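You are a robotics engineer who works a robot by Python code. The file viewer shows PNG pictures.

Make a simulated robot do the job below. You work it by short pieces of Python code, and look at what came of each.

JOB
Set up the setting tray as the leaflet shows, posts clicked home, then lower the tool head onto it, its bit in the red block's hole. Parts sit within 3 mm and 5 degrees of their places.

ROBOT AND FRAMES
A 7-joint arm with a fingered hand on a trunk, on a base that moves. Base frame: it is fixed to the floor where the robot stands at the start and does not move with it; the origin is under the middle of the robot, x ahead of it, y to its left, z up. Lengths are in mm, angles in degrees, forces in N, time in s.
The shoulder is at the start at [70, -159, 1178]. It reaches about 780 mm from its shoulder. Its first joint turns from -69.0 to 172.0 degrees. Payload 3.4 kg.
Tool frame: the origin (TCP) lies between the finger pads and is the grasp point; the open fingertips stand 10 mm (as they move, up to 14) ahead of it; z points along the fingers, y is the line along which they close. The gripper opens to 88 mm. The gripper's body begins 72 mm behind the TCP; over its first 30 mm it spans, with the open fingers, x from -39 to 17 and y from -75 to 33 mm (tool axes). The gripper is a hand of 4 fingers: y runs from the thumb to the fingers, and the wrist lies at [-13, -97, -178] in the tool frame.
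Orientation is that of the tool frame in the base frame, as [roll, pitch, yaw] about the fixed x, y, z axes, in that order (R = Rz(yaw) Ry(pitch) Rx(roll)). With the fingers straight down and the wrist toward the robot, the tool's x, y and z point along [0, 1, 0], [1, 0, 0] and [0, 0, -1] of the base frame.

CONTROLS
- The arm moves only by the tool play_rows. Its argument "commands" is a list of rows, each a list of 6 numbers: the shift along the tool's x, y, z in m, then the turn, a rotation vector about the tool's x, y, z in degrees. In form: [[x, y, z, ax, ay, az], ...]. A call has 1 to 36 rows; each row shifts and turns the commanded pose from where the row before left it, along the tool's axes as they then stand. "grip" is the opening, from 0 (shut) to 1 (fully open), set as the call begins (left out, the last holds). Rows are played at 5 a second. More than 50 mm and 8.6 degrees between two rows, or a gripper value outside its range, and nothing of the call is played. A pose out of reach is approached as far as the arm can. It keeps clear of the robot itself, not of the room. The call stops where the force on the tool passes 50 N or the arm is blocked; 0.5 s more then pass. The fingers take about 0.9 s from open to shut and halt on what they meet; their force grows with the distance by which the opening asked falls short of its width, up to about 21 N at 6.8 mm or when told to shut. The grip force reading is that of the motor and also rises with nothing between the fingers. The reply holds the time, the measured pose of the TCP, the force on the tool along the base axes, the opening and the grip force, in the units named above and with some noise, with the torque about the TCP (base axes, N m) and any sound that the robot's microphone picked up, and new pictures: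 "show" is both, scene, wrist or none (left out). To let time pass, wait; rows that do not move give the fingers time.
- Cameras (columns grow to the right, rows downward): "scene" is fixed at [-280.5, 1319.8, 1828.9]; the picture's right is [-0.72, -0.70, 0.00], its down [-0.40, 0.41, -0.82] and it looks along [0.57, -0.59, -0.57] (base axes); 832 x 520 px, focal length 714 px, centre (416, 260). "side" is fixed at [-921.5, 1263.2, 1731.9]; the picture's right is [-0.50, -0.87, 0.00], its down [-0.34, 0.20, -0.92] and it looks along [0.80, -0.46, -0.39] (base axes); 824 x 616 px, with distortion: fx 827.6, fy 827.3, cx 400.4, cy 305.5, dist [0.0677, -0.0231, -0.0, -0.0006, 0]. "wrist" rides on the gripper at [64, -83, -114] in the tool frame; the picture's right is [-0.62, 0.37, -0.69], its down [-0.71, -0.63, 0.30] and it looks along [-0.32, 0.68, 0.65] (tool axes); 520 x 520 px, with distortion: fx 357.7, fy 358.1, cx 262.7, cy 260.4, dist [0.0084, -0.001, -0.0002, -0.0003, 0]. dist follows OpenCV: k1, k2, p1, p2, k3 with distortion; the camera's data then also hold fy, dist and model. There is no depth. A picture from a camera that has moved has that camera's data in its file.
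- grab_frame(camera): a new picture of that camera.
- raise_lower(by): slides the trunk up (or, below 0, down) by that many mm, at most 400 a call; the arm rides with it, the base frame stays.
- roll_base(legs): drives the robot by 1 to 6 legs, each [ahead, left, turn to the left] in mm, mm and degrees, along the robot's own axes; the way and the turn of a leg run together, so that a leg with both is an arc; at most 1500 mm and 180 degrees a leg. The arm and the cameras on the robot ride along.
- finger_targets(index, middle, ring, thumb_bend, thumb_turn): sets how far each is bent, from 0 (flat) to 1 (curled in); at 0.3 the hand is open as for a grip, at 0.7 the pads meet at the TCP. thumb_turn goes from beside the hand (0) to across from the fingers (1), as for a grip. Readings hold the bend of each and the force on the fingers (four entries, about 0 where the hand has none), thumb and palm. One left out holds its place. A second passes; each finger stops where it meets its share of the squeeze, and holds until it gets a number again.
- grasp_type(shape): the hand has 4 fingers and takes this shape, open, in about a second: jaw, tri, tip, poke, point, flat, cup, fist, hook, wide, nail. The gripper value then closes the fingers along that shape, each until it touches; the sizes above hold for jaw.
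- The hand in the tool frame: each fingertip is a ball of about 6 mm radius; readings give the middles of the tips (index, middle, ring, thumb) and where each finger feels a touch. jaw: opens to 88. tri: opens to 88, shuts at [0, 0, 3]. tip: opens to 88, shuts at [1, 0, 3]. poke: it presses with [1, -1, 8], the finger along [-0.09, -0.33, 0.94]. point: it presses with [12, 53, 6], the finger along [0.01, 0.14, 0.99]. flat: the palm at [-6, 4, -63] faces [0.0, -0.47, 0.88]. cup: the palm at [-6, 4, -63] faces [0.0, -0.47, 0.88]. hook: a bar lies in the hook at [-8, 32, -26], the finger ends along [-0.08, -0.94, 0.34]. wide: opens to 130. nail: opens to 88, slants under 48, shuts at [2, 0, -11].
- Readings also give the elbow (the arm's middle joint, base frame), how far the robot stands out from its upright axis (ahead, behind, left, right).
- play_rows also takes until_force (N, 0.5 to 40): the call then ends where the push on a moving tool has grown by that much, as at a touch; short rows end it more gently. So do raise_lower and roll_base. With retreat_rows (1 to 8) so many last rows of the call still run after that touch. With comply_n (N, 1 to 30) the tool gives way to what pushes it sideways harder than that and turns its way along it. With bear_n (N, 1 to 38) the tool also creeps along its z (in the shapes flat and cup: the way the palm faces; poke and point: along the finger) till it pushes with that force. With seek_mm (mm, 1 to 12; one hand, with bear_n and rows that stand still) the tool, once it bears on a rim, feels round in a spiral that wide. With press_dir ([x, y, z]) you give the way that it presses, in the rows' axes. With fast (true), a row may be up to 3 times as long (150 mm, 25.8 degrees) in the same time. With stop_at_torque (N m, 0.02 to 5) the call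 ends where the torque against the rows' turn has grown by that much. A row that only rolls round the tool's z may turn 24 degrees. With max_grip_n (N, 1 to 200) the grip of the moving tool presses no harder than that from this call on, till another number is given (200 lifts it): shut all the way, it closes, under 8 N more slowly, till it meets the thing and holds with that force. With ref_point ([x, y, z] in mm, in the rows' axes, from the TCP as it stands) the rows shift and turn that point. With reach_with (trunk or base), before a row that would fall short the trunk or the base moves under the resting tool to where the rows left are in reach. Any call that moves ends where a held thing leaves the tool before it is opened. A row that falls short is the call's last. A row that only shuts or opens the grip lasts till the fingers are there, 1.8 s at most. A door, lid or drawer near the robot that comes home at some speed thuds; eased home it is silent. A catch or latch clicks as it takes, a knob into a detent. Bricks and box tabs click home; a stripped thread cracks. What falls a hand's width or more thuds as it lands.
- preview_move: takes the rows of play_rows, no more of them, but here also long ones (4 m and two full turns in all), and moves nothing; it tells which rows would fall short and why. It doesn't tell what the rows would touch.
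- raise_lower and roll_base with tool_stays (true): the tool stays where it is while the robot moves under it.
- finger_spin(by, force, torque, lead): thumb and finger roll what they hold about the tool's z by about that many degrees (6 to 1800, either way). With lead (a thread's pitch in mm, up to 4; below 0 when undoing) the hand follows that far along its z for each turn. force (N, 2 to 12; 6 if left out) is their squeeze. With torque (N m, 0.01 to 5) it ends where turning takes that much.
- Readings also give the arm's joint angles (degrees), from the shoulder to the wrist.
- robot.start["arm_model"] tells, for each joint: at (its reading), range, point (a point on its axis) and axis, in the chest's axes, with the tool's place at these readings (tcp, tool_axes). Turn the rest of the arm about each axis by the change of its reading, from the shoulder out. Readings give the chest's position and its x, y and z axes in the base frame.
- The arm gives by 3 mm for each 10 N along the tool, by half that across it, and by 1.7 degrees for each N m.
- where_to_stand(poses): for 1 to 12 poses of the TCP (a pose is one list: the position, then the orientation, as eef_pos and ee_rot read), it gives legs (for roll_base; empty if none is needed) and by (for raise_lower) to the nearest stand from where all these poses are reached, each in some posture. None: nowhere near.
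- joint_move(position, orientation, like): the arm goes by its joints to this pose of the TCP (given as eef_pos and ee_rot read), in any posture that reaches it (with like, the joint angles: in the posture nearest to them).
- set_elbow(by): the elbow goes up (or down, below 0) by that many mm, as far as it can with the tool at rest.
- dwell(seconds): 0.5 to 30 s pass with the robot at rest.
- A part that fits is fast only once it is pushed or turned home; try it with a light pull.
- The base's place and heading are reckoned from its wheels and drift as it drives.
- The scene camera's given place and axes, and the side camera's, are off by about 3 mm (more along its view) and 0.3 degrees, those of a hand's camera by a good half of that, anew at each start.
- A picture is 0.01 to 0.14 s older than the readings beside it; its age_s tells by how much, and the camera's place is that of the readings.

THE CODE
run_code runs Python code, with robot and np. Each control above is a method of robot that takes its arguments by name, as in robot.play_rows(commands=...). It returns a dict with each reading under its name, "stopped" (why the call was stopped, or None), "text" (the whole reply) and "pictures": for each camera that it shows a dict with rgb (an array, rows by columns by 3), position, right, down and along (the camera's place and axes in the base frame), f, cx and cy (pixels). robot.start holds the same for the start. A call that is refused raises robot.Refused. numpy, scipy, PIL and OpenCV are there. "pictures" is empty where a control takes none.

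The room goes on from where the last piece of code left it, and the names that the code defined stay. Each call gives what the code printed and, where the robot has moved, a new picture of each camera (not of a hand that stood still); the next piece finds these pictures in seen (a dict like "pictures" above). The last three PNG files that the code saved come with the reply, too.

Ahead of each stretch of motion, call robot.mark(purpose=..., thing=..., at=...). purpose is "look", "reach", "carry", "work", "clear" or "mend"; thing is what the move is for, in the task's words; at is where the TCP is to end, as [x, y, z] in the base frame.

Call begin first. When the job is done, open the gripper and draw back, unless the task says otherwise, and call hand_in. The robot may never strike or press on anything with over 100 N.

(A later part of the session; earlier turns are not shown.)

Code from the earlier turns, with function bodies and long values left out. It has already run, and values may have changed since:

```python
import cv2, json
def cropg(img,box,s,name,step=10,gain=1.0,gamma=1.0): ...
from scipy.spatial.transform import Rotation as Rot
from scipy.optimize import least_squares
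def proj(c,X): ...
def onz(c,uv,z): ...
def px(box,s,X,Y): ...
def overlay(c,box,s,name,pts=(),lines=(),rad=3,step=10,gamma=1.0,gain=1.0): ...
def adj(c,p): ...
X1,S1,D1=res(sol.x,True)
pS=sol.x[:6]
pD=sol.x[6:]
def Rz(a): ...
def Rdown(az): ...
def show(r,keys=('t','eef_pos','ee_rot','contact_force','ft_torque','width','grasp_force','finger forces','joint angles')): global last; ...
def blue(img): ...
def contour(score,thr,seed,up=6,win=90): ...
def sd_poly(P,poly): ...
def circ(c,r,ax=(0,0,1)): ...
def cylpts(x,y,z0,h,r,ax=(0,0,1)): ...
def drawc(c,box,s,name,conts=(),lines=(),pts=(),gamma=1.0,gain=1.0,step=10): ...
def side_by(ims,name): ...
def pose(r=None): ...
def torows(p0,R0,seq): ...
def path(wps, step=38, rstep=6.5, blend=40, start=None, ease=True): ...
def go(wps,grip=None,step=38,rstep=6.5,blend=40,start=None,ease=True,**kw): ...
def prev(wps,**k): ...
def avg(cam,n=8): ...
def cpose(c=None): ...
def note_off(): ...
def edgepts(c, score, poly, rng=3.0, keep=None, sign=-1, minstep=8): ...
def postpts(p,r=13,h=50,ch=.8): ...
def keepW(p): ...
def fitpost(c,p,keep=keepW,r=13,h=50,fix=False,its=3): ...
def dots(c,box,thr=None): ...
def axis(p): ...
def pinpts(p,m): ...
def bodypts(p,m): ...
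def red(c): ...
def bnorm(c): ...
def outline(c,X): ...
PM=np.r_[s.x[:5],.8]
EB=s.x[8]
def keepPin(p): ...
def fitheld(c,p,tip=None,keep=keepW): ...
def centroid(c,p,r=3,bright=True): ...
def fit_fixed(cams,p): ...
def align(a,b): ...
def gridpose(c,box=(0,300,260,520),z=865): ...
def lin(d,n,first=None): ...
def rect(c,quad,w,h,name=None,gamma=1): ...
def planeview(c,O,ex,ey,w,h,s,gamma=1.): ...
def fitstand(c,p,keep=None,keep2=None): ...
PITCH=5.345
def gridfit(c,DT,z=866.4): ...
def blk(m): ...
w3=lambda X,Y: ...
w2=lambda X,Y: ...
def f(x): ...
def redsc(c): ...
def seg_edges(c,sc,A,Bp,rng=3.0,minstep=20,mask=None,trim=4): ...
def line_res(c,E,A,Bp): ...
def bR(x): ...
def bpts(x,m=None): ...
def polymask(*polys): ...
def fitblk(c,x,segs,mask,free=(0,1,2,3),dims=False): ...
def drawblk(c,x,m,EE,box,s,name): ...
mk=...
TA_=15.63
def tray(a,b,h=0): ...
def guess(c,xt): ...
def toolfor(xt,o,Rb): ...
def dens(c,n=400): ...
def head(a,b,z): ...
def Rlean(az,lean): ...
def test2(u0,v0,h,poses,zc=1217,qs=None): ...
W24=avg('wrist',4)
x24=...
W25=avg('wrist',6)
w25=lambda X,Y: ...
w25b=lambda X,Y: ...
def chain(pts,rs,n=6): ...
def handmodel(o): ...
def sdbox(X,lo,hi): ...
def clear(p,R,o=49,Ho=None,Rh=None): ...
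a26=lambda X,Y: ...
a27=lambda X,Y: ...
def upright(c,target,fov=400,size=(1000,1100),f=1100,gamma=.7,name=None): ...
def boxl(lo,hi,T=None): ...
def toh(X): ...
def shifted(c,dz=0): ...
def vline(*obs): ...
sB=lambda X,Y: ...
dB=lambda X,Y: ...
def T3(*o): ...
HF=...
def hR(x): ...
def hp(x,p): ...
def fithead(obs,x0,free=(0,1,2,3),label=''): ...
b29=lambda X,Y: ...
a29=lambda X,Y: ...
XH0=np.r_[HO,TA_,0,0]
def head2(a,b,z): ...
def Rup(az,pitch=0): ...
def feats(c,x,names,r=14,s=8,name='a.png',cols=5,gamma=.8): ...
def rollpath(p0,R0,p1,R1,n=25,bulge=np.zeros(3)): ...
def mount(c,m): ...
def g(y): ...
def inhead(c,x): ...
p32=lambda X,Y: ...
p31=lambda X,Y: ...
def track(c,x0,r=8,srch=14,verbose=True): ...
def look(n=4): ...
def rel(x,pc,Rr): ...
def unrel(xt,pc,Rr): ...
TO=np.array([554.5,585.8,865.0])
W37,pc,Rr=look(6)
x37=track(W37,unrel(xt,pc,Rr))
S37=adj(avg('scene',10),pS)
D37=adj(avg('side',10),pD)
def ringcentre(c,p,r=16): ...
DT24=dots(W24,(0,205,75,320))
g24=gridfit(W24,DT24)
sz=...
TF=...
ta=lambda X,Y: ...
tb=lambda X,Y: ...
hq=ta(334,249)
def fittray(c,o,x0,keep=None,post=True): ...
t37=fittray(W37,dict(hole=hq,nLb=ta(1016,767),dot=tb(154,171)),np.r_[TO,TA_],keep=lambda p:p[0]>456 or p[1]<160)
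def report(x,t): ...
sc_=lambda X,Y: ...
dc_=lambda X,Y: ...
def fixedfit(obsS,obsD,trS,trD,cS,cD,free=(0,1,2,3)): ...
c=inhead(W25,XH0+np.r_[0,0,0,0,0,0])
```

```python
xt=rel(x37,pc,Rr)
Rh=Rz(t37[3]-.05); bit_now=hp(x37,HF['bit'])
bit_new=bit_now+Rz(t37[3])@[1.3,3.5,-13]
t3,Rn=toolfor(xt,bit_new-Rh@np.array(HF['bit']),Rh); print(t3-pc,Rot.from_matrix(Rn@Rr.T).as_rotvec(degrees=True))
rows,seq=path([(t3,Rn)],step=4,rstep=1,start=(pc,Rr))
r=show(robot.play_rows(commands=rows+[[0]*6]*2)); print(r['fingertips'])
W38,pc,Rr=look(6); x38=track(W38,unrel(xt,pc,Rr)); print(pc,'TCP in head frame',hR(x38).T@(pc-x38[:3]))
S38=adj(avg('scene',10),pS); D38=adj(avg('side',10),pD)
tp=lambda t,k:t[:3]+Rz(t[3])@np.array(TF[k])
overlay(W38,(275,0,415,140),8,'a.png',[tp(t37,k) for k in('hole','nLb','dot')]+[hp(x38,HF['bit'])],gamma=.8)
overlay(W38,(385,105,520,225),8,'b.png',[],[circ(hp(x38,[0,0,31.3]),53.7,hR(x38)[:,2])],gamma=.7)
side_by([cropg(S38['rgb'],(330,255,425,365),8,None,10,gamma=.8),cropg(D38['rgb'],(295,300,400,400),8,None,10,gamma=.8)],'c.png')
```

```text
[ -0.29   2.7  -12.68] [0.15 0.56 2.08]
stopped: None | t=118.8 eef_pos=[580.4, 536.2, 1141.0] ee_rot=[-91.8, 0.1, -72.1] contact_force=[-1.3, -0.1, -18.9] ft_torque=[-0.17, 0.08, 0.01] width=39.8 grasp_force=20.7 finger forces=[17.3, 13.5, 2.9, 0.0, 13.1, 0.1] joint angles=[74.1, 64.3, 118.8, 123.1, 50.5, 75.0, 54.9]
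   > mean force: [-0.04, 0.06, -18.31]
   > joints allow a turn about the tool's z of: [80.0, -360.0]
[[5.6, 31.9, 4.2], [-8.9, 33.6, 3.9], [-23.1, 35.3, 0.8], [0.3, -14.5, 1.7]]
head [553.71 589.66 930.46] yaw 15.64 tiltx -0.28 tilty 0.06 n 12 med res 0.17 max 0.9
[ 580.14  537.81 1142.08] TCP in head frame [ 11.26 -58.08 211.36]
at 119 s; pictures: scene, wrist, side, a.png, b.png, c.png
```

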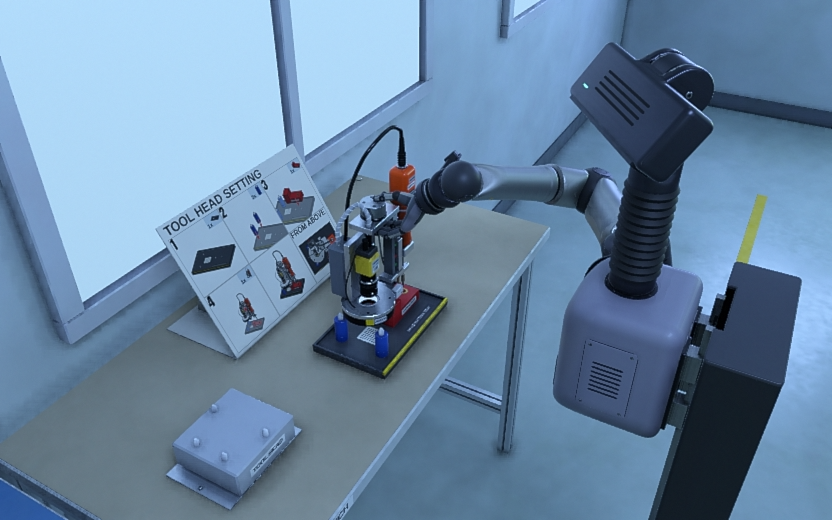

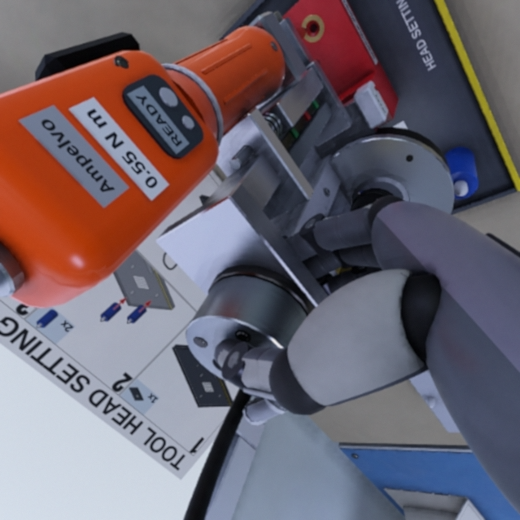

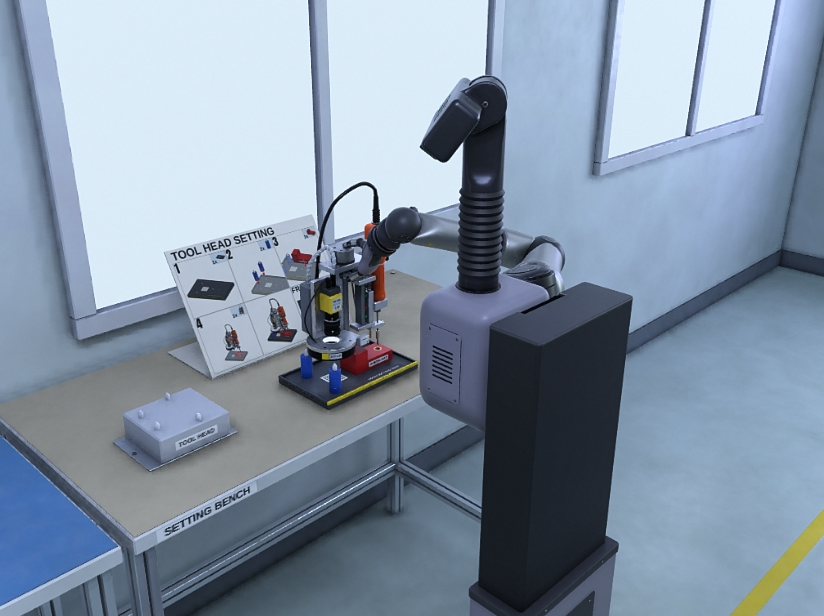

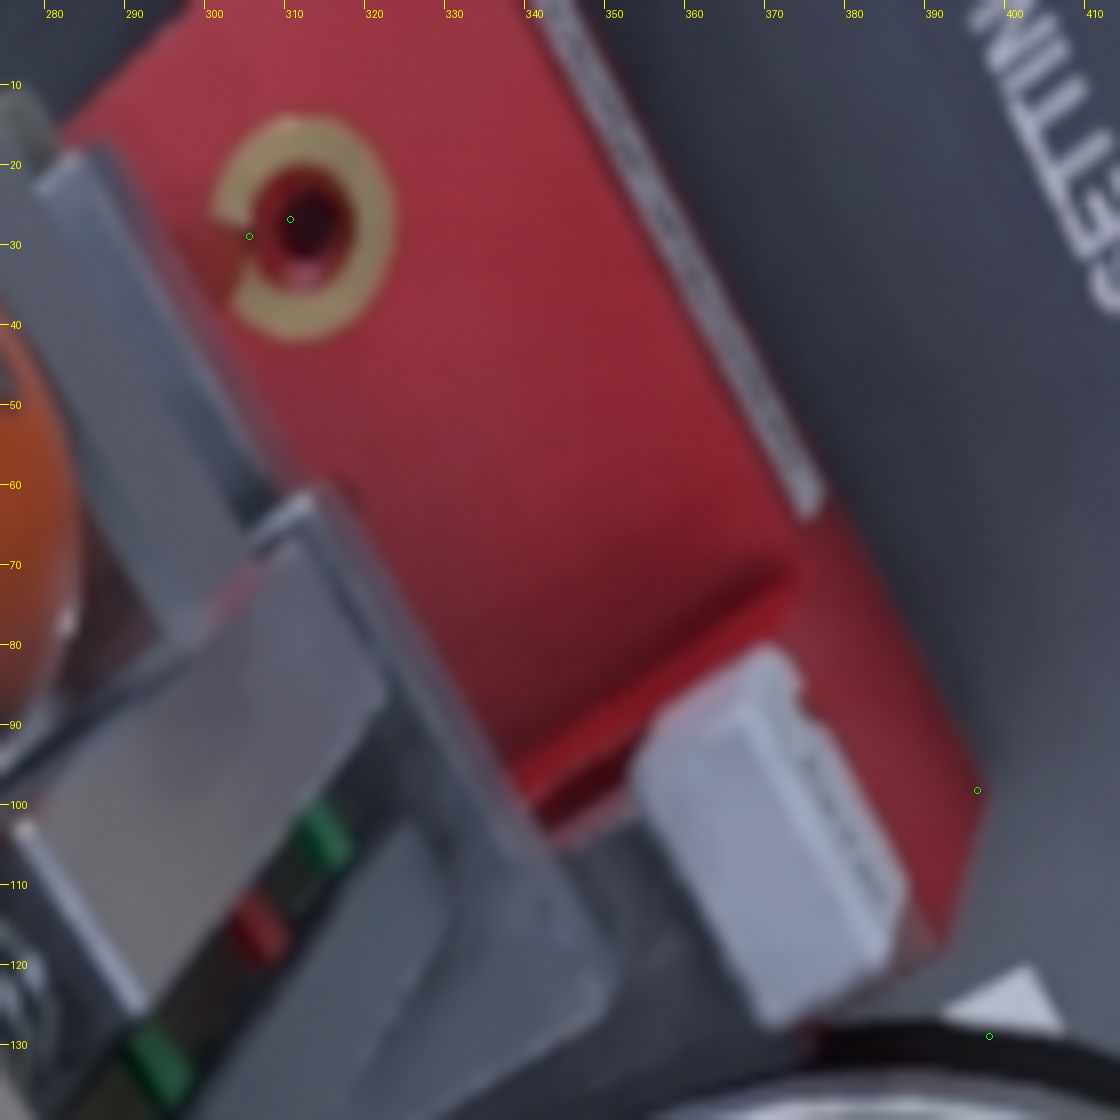

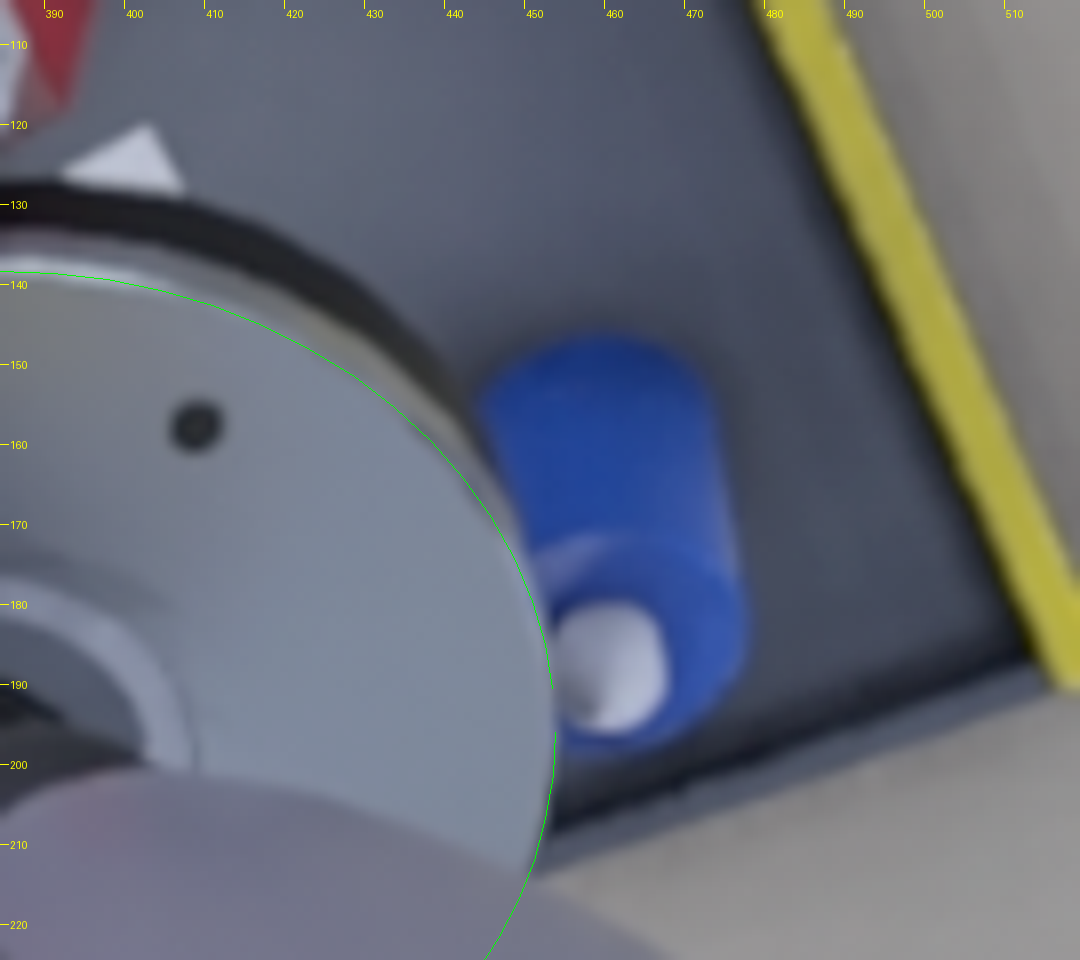

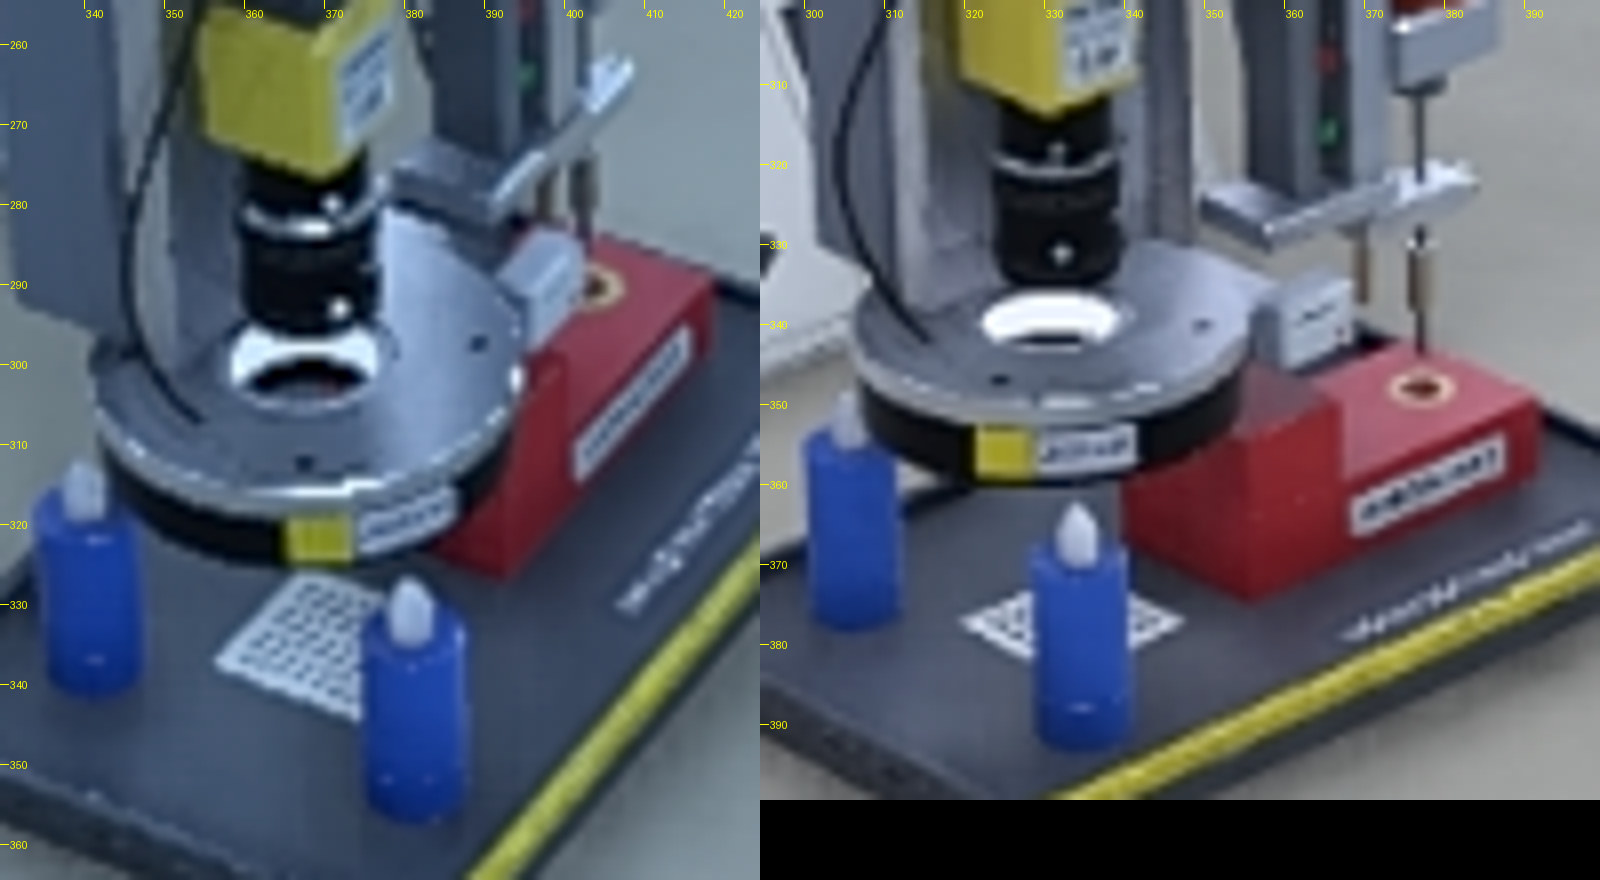

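```python
t38=fittray(W38,dict(hole=ta(302,229),nLb=ta(991,794),calNR=tb(149,123)),t37,keep=lambda p:p[0]>456 or p[1]<156)
report(x38,t38)
trS=dict(hole=sc_(590,287),pinN=sc_(408,579),pinF=sc_(79,461),calFL=sc_(212,661)); trD=dict(hole=dc_(1421,388),pinN=dc_(1076,503),pinF=dc_(846,392))
fixedfit(dict(rh1=sc_(305,463),rh2=sc_(479,343),glo=sc_(529,77)),dict(rh1=dc_(1001,380),rh2=dc_(1203,326),glo=dc_(1329,132),red=dc_(1329,60),bit=dc_(1421,353)),trS,trD,S38,D38)
```

```text
tray [552.29 588.82 862.18  15.95] [-0.  -0.3 -0.1  0.1 -0.2  1. ] rms 0.22
ring centre [ 1.59  0.41 68.27] bit [   1.02 -137.93   39.14] yaw -0.31 tilt [-0.28  0.06]
  tray marks [[-0.5, 0.6], [-0.4, -0.6], [0.1, -0.0], [-0.2, -0.3]]
  tray marks [[-1.0, 0.3], [-0.0, -0.3], [0.2, 0.1]]
 head [557.15 580.26 930.97  15.07   0.     0.  ] rms 0.28 [ 0.1 -0.6  0.3  0.  -0.2  0.4 -0.1 -0.4  0.1 -0.1 -0.1  0.1 -0.2  0.   0.   0.6]
ring centre [ 1.55  2.82 63.96] bit [   1.92 -135.38   34.16] yaw 0.07 tilt [0. 0.]
at 119 s; pictures: none, as the robot has not moved
```

```python
xt=rel(x38,pc,Rr)
d=Rz(t38[3])@np.array([-2.5,2.1,0])
rows=lin(d+[0,0,-2],2)+lin([0,0,-5],3)+[[0]*6]*2
r=show(robot.play_rows(commands=rows))
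W39,pc,Rr=look(6); x39=track(W39,unrel(xt,pc,Rr)); print(pc,'TCP in head frame',hR(x39).T@(pc-x39[:3]))
S39=adj(avg('scene',10),pS); D39=adj(avg('side',10),pD)
overlay(W39,(275,0,415,140),8,'a.png',[hp(x39,HF['bit'])],gamma=.8)
overlay(W39,(385,105,520,225),8,'b.png',[],[],gamma=.7)
side_by([cropg(S39['rgb'],(330,255,425,365),8,None,10,gamma=.8),cropg(D39['rgb'],(295,300,400,400),8,None,10,gamma=.8)],'c.png')
```

```text
stopped: None | t=120.3 eef_pos=[576.9, 539.8, 1133.4] ee_rot=[-91.7, 0.1, -72.0] contact_force=[-0.1, -0.3, -18.7] ft_torque=[-0.16, 0.09, 0.01] width=39.8 grasp_force=20.9 finger forces=[17.4, 13.1, 3.0, 0.0, 13.2, 0.0] joint angles=[73.5, 64.6, 118.2, 123.9, 49.5, 74.5, 55.8]
   > mean force: [0.23, -0.09, -18.65]
   > joints allow a turn about the tool's z of: [80.0, -360.0]
head [551.89 591.05 923.09] yaw 15.64 tiltx -0.19 tilty -0.01 n 12 med res 0.14 max 1.3
[ 578.2   538.84 1134.67] TCP in head frame [ 11.3  -58.06 211.38]
at 120 s; pictures: scene, wrist, side, a.png, b.png, c.png
```

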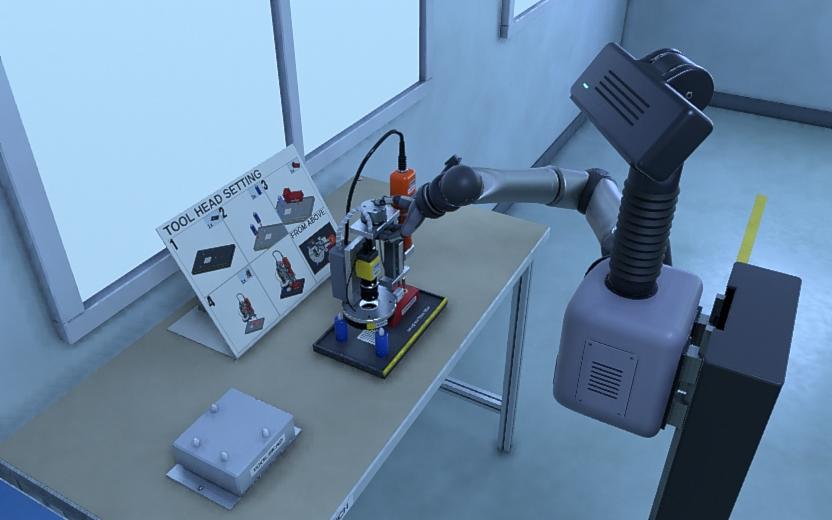

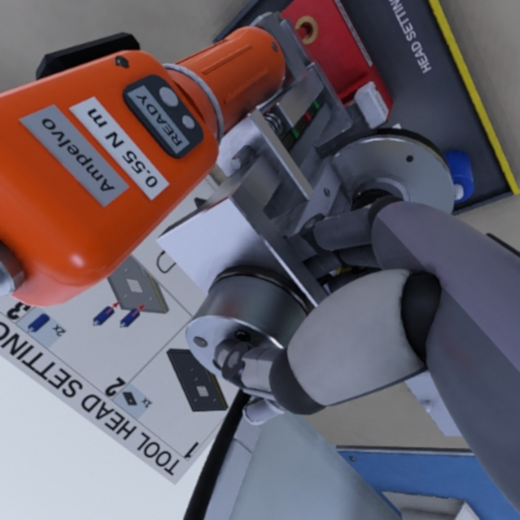

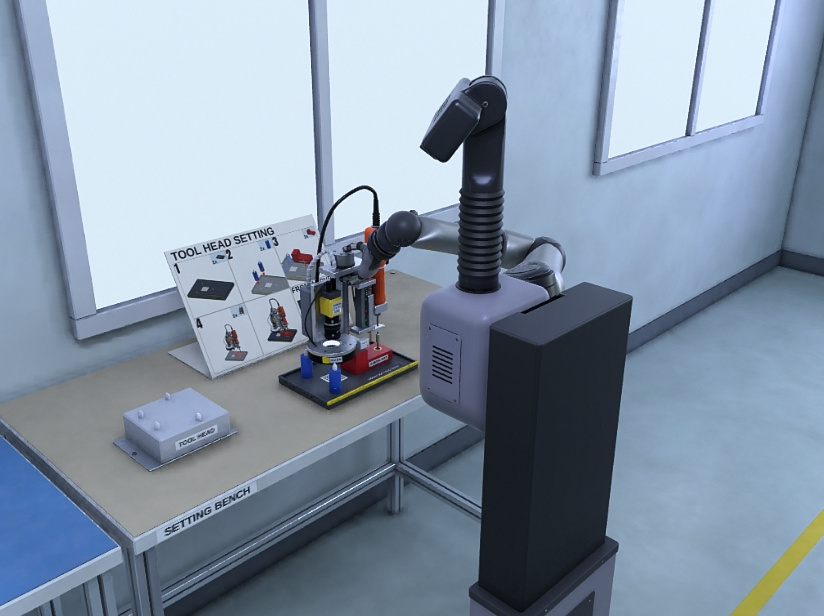

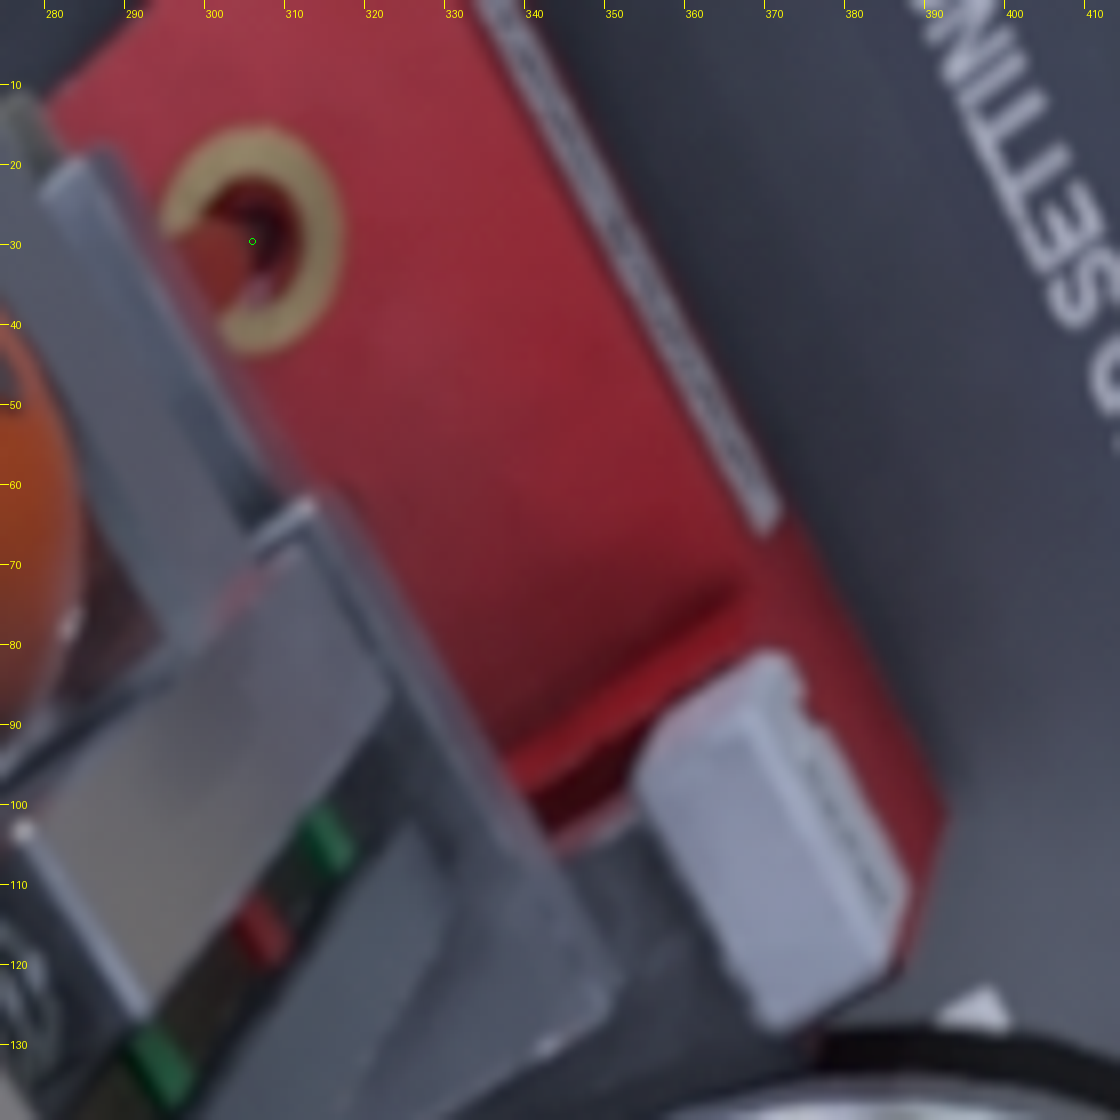

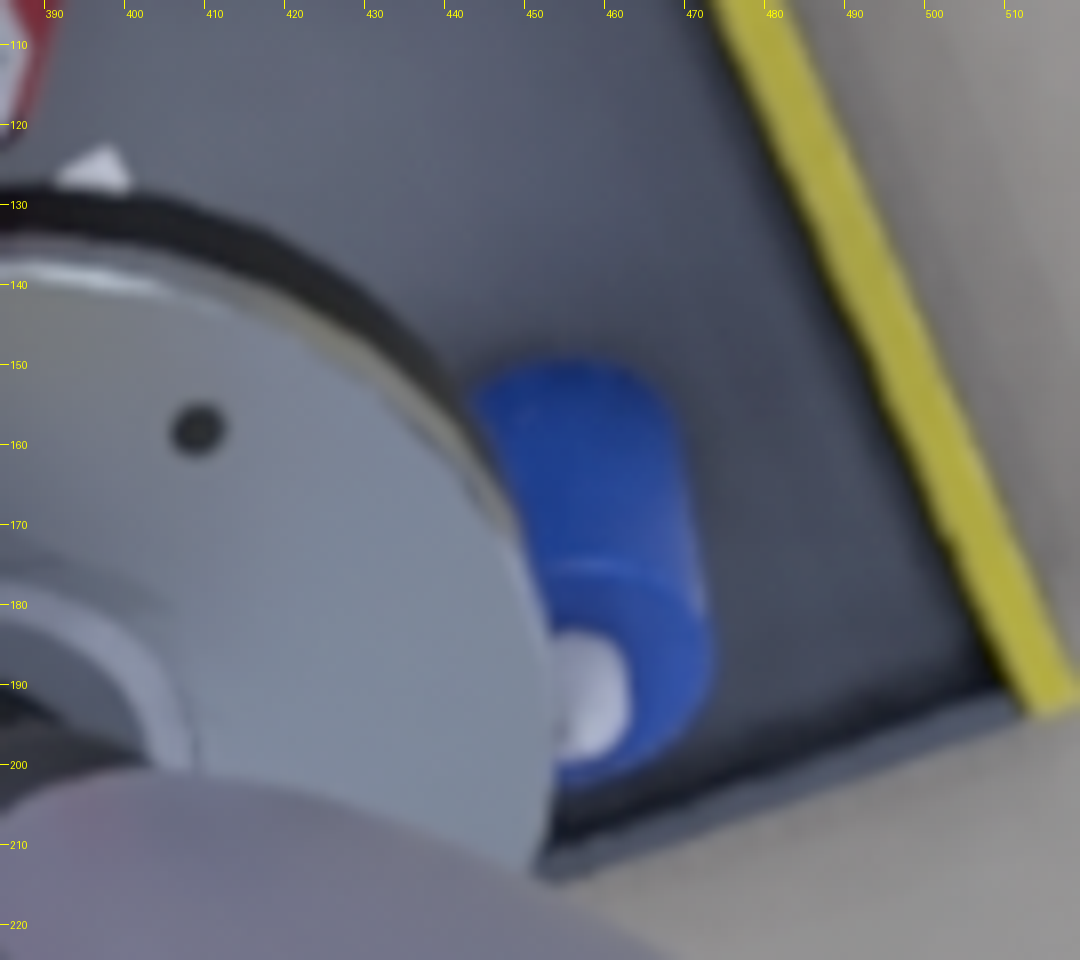

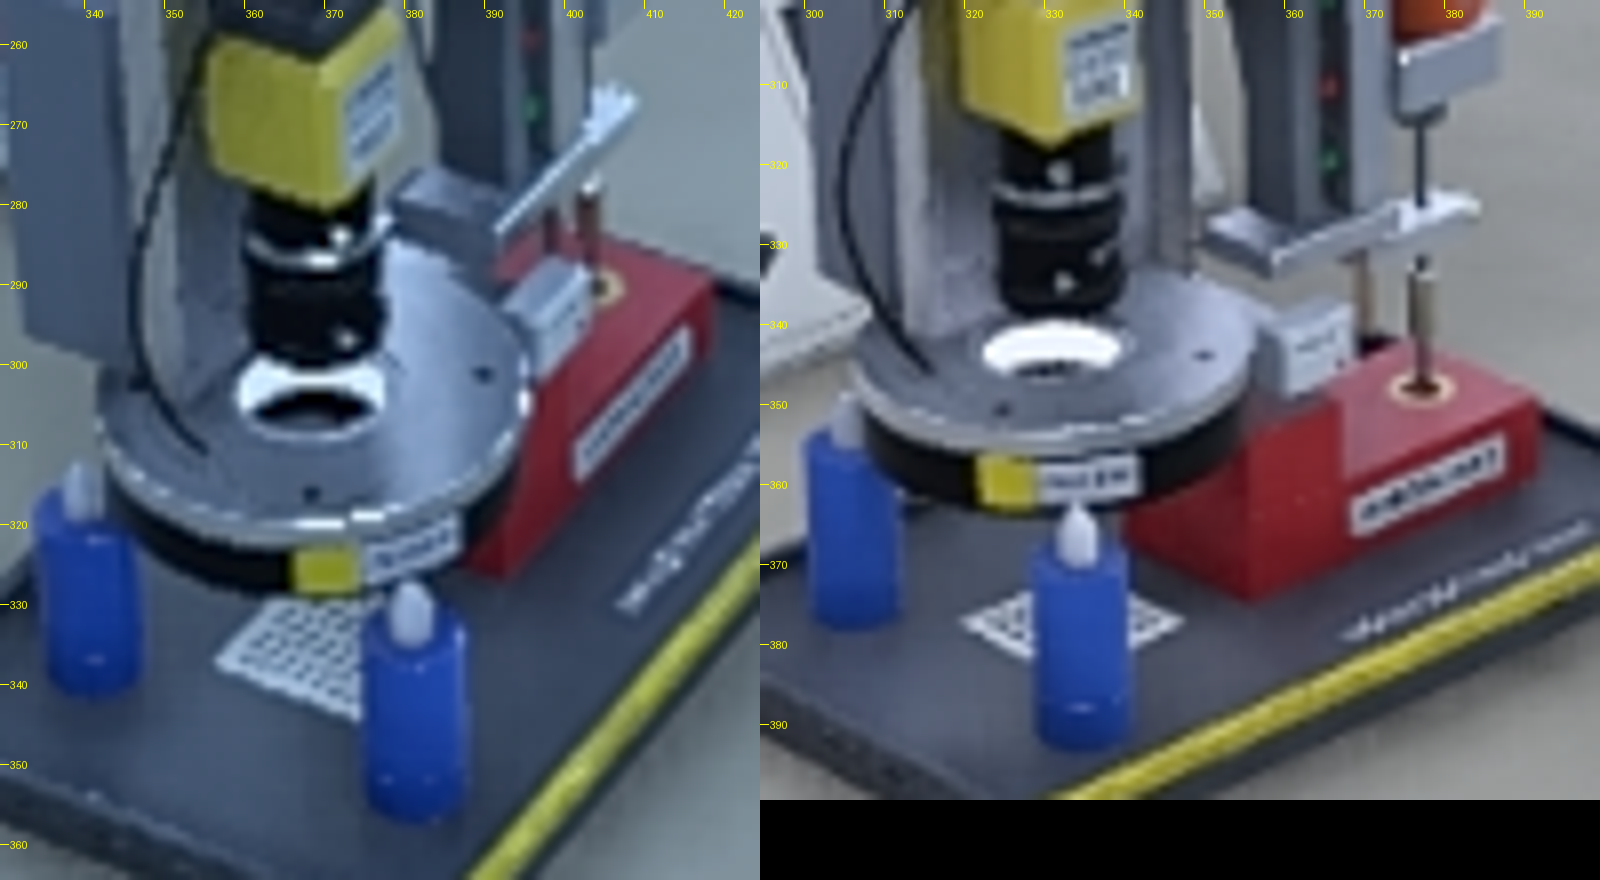

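```python
pc,Rr=cpose()
print(pc)
robot.mark(purpose='carry',thing='tool head',at=[float(pc[0]),float(pc[1]),float(pc[2]-14)])
r=robot.play_rows(commands=lin([0,0,-7],7)+[[0]*6]*3)
show(r)
W,pc,Rr=look(4)
x40=track(W,x39+np.array([0,0,-5,0,0,0]))
print(x40, pc)
```

```text
[ 578.2   538.84 1134.67]
stopped: None | t=122.4 eef_pos=[575.6, 538.9, 1126.5] ee_rot=[-91.8, 0.1, -72.0] contact_force=[0.4, 0.3, -18.4] ft_torque=[-0.17, 0.06, 0.0] width=39.8 grasp_force=21.3 finger forces=[17.3, 13.1, 3.0, 0.1, 13.3, 0.0] joint angles=[72.7, 64.9, 117.6, 124.4, 48.5, 73.7, 56.4]
   > mean force: [0.12, 0.39, -18.88]
   > joints allow a turn about the tool's z of: [80.0, -360.0]
head [552.31 591.48 917.42] yaw 15.49 tiltx -0.32 tilty -0.21 n 12 med res 0.15 max 1.1
[552.31 591.48 917.42  15.49  -0.32  -0.21] [ 577.67  539.47 1129.15]
at 122 s; pictures: scene, wrist, side
```

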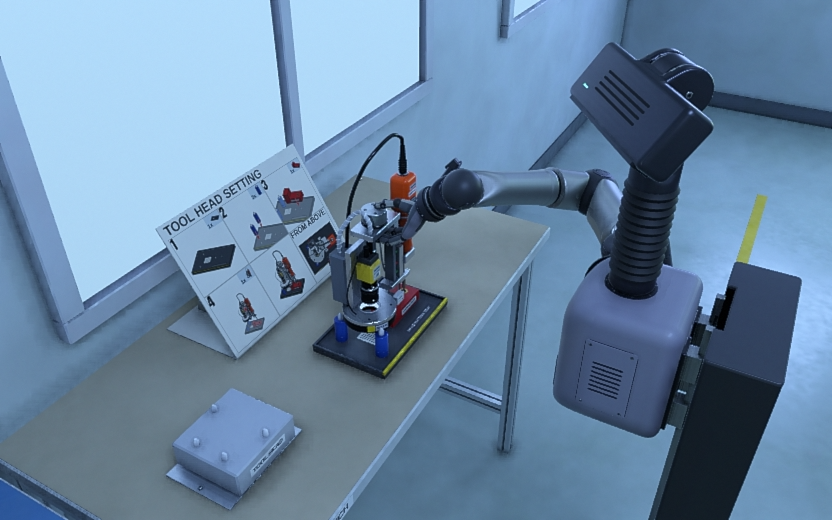

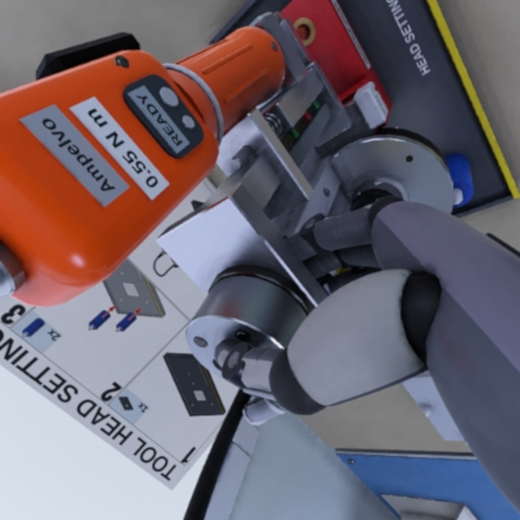

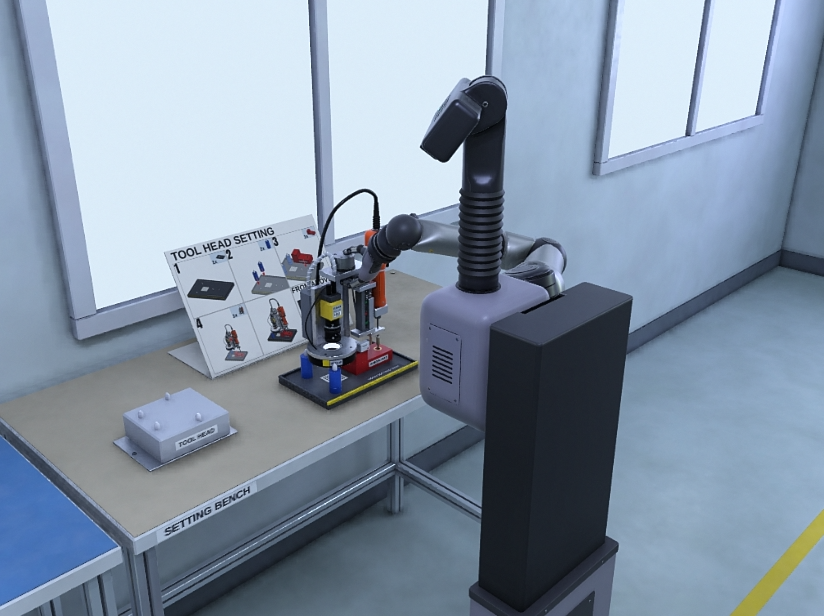

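```python
S=adj(avg('scene',6),pS); D=adj(avg('side',6),pD)
from PIL import Image
def save(a,n):
    if isinstance(a,Image.Image): a.save(n)
    else: Image.fromarray(np.clip(a,0,255).astype(np.uint8)).save(n)
save(cropg(S['rgb'],(330,255,425,365),8),'s40.png')
save(cropg(D['rgb'],(295,300,400,400),8),'d40.png')
save(cropg(W['rgb'],(255,0,500,230),4),'w40.png')
```

```text
Traceback (most recent call last):
  File "code84", line 6, in <module>
    save(cropg(S['rgb'],(330,255,425,365),8),'s40.png')
         ~~~~~^^^^^^^^^^^^^^^^^^^^^^^^^^^^^^
TypeError: cropg() missing 1 required positional argument: 'name'
at 122 s; pictures: none, as the robot has not moved
```

```python
cropg(S['rgb'],(330,255,425,365),8,'s40.png')
cropg(D['rgb'],(295,300,400,400),8,'d40.png')
cropg(W['rgb'],(255,0,500,230),4,'w40.png')
```

```text
at 122 s; pictures: s40.png, d40.png, w40.png
```

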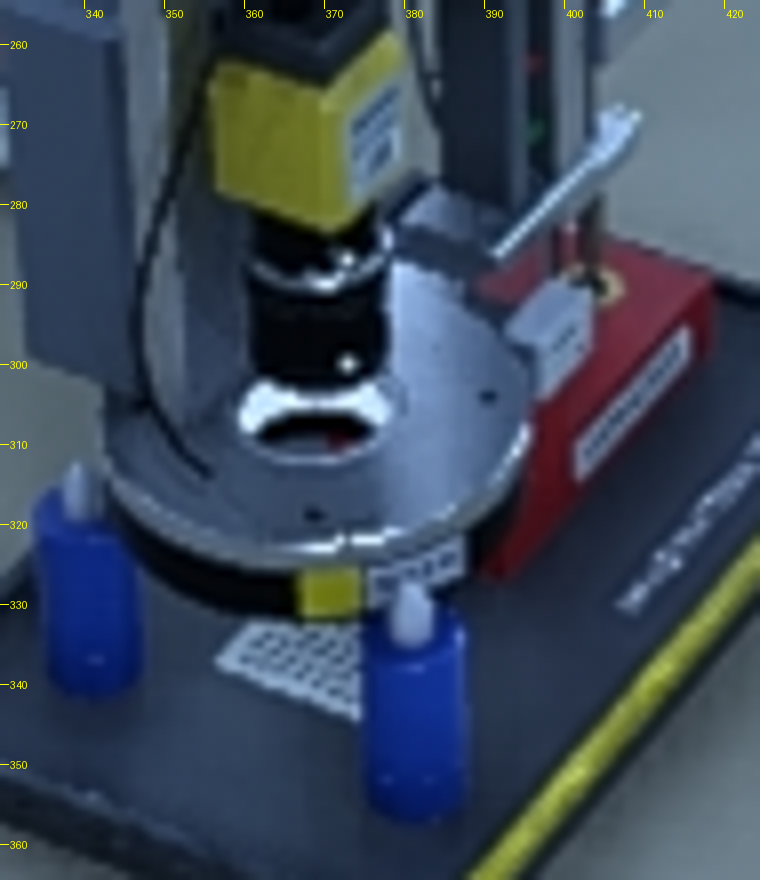

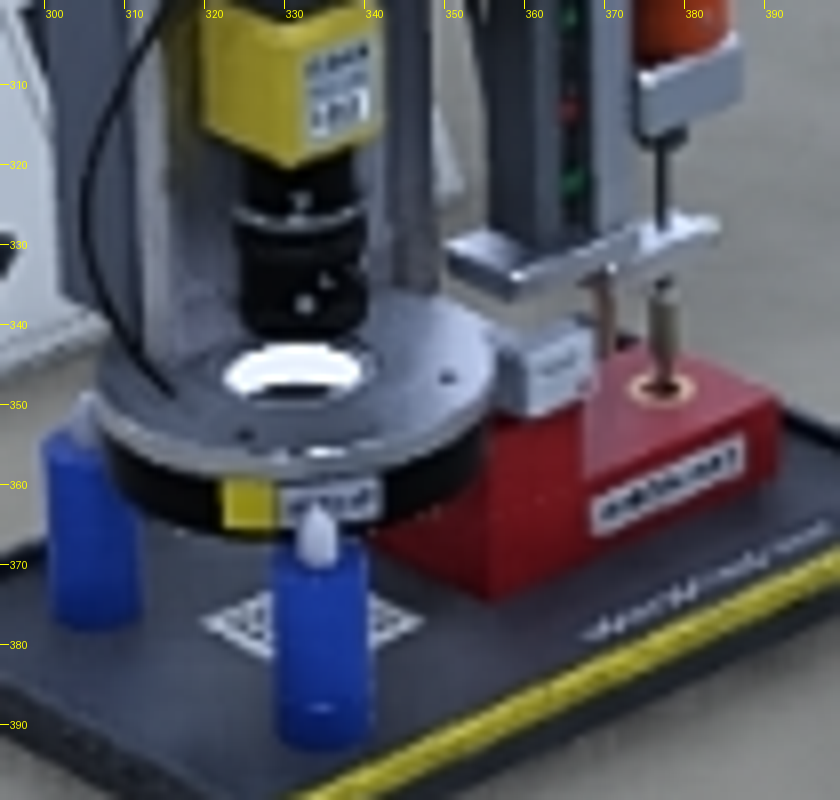

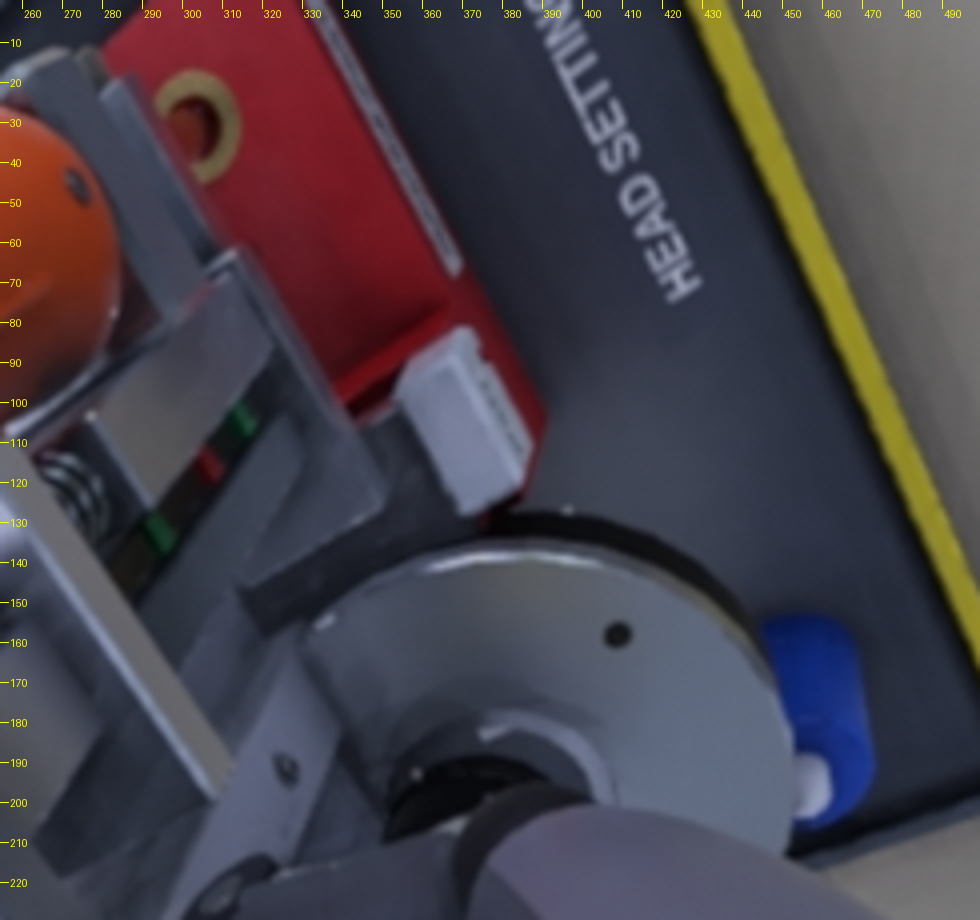

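```python
S=adj(avg('scene',12),pS); D=adj(avg('side',12),pD)
W,pc,Rr=look(8)
cropg(W['rgb'],(270,0,340,70),12,'w40.png')
cropg(D['rgb'],(355,320,400,365),18,'d40.png')
cropg(S['rgb'],(385,260,425,300),20,'s40.png')
print(HF)
```

```text
{'fl1': array([ 25.31, -65.43, 223.99]), 'fl2': array([  1.16, -63.19, 223.99]), 'fl3': array([  3.37, -39.25, 223.99]), 'fl4': array([ 27.37, -41.33, 223.99]), 'plFLb': [-11.42, -5.41, 182.45], 'bpFL': [22.53, 23.03, 163.37], 'red': [-6.9, -97.1, 77.96], 'glo': [-6.9, -97.05, 56.1], 'sled': [-33.57, -76.16, 9.44], 'bit': [0.2, -138.2, -29.8], 'rh2': [-35.91, -23.94, 31.3], 'slFL': [-12.09, -73.17, 147.78], 'rh1': [-21.7, 35.6, 31.3], 'btn1': array([ -21.61, -142.57,  199.06]), 'btn2': array([ -21.59, -133.41,  198.96]), 'lab1': array([ -20.83, -123.13,  222.89]), 'lab2': array([ -20.65, -123.16,  232.15]), 'lab3': array([ -20.02, -151.66,  222.24]), 'disp': array([ -22.53, -128.01,  213.88]), 'dscr': array([ -19.02, -138.35,   95.09]), 'ghi': array([ -7.16, -97.3 , 106.53])}
at 122 s; pictures: w40.png, d40.png, s40.png
```

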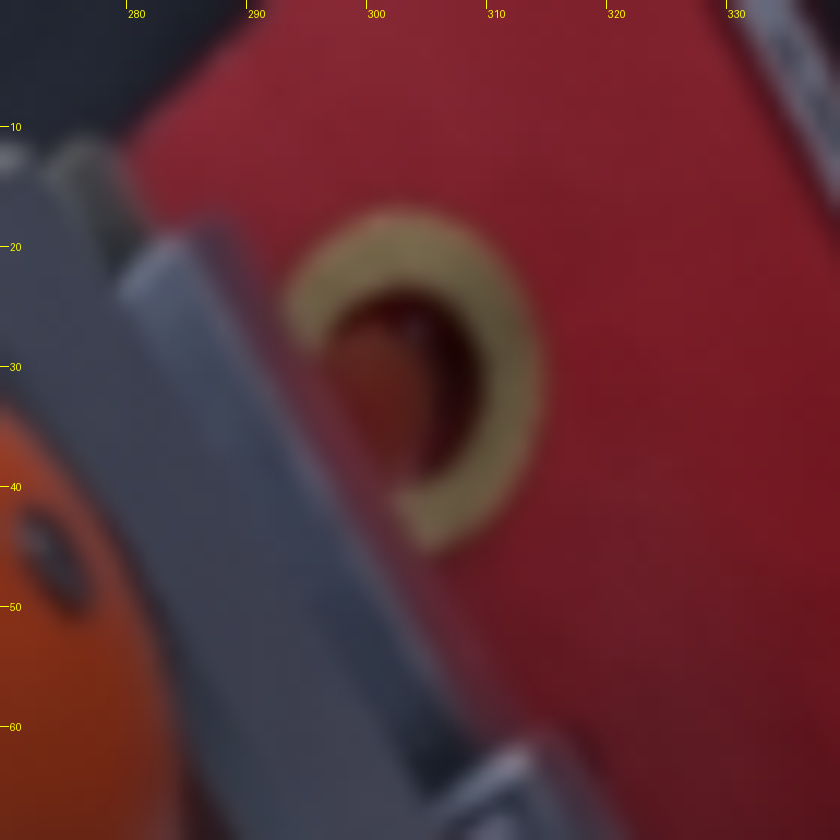

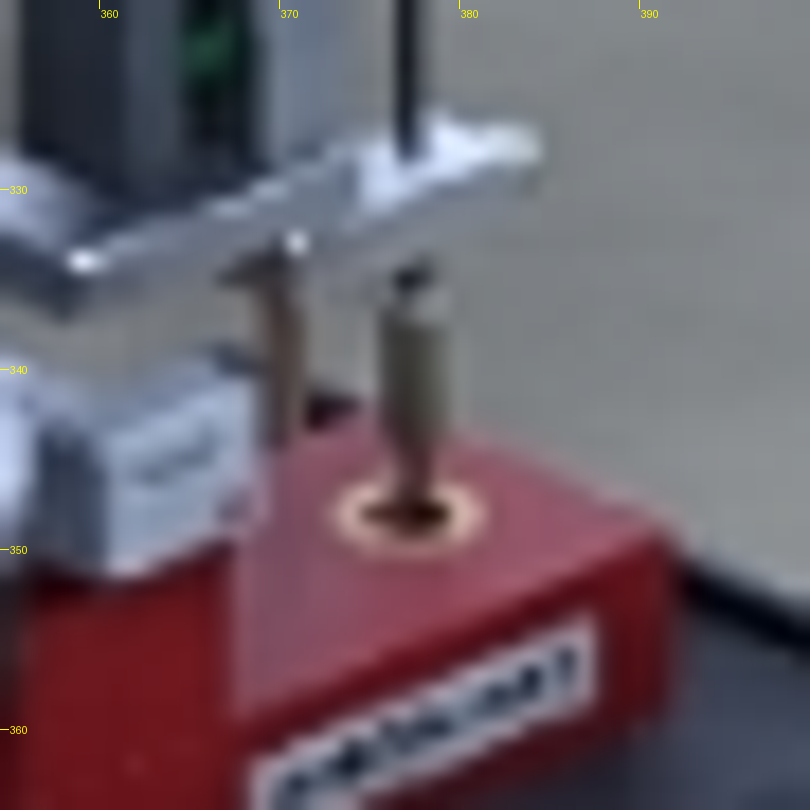

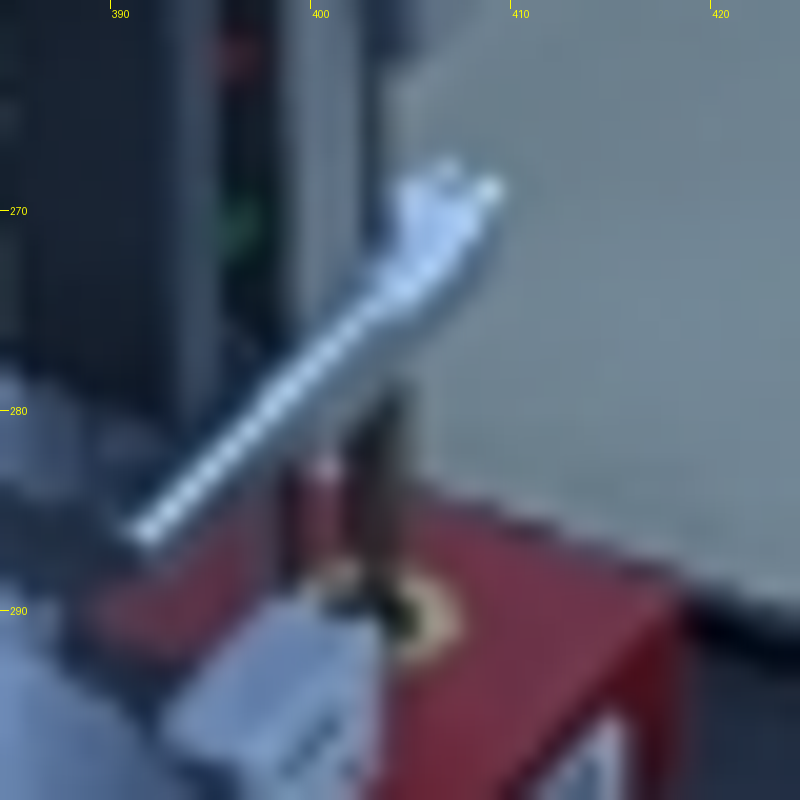

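```python
r=robot.play_rows(commands=lin([0,0,-7],7)+[[0]*6]*3)
show(r)
W,pc,Rr=look(4)
x41=track(W,x40+np.array([0,0,-3,0,0,0]))
print(x41, pc, rel(x41,pc,Rr))
S=adj(avg('scene',8),pS); D=adj(avg('side',8),pD)
cropg(S['rgb'],(330,255,425,365),8,'s41.png')
cropg(D['rgb'],(295,300,400,400),8,'d41.png')
cropg(W['rgb'],(255,0,500,230),4,'w41.png')
```

```text
stopped: None | t=124.5 eef_pos=[576.0, 539.1, 1122.7] ee_rot=[-91.5, 0.1, -72.0] contact_force=[2.6, -1.1, -7.0] ft_torque=[-0.11, 0.05, 0.0] width=38.8 grasp_force=21.4 finger forces=[13.9, 9.6, 1.5, 0.0, 17.0, 0.1] joint angles=[72.1, 65.3, 117.2, 124.5, 47.6, 72.7, 56.8]
   > mean force: [2.38, 0.0, -7.65]
   > joints allow a turn about the tool's z of: [80.0, -360.0]
head [550.54 592.63 915.01] yaw 15.29 tiltx 0.30 tilty -0.10 n 12 med res 0.08 max 1.0
[550.54 592.63 915.01  15.29   0.3   -0.1 ] [ 576.25  538.66 1124.56] (array([-57.99, 210.04,  -2.23]), array([[ 0.05, -1.  , -0.  ],
       [-0.03, -0.  , -1.  ],
       [ 1.  ,  0.05, -0.03]]))
at 125 s; pictures: scene, wrist, side, s41.png, d41.png, w41.png
```

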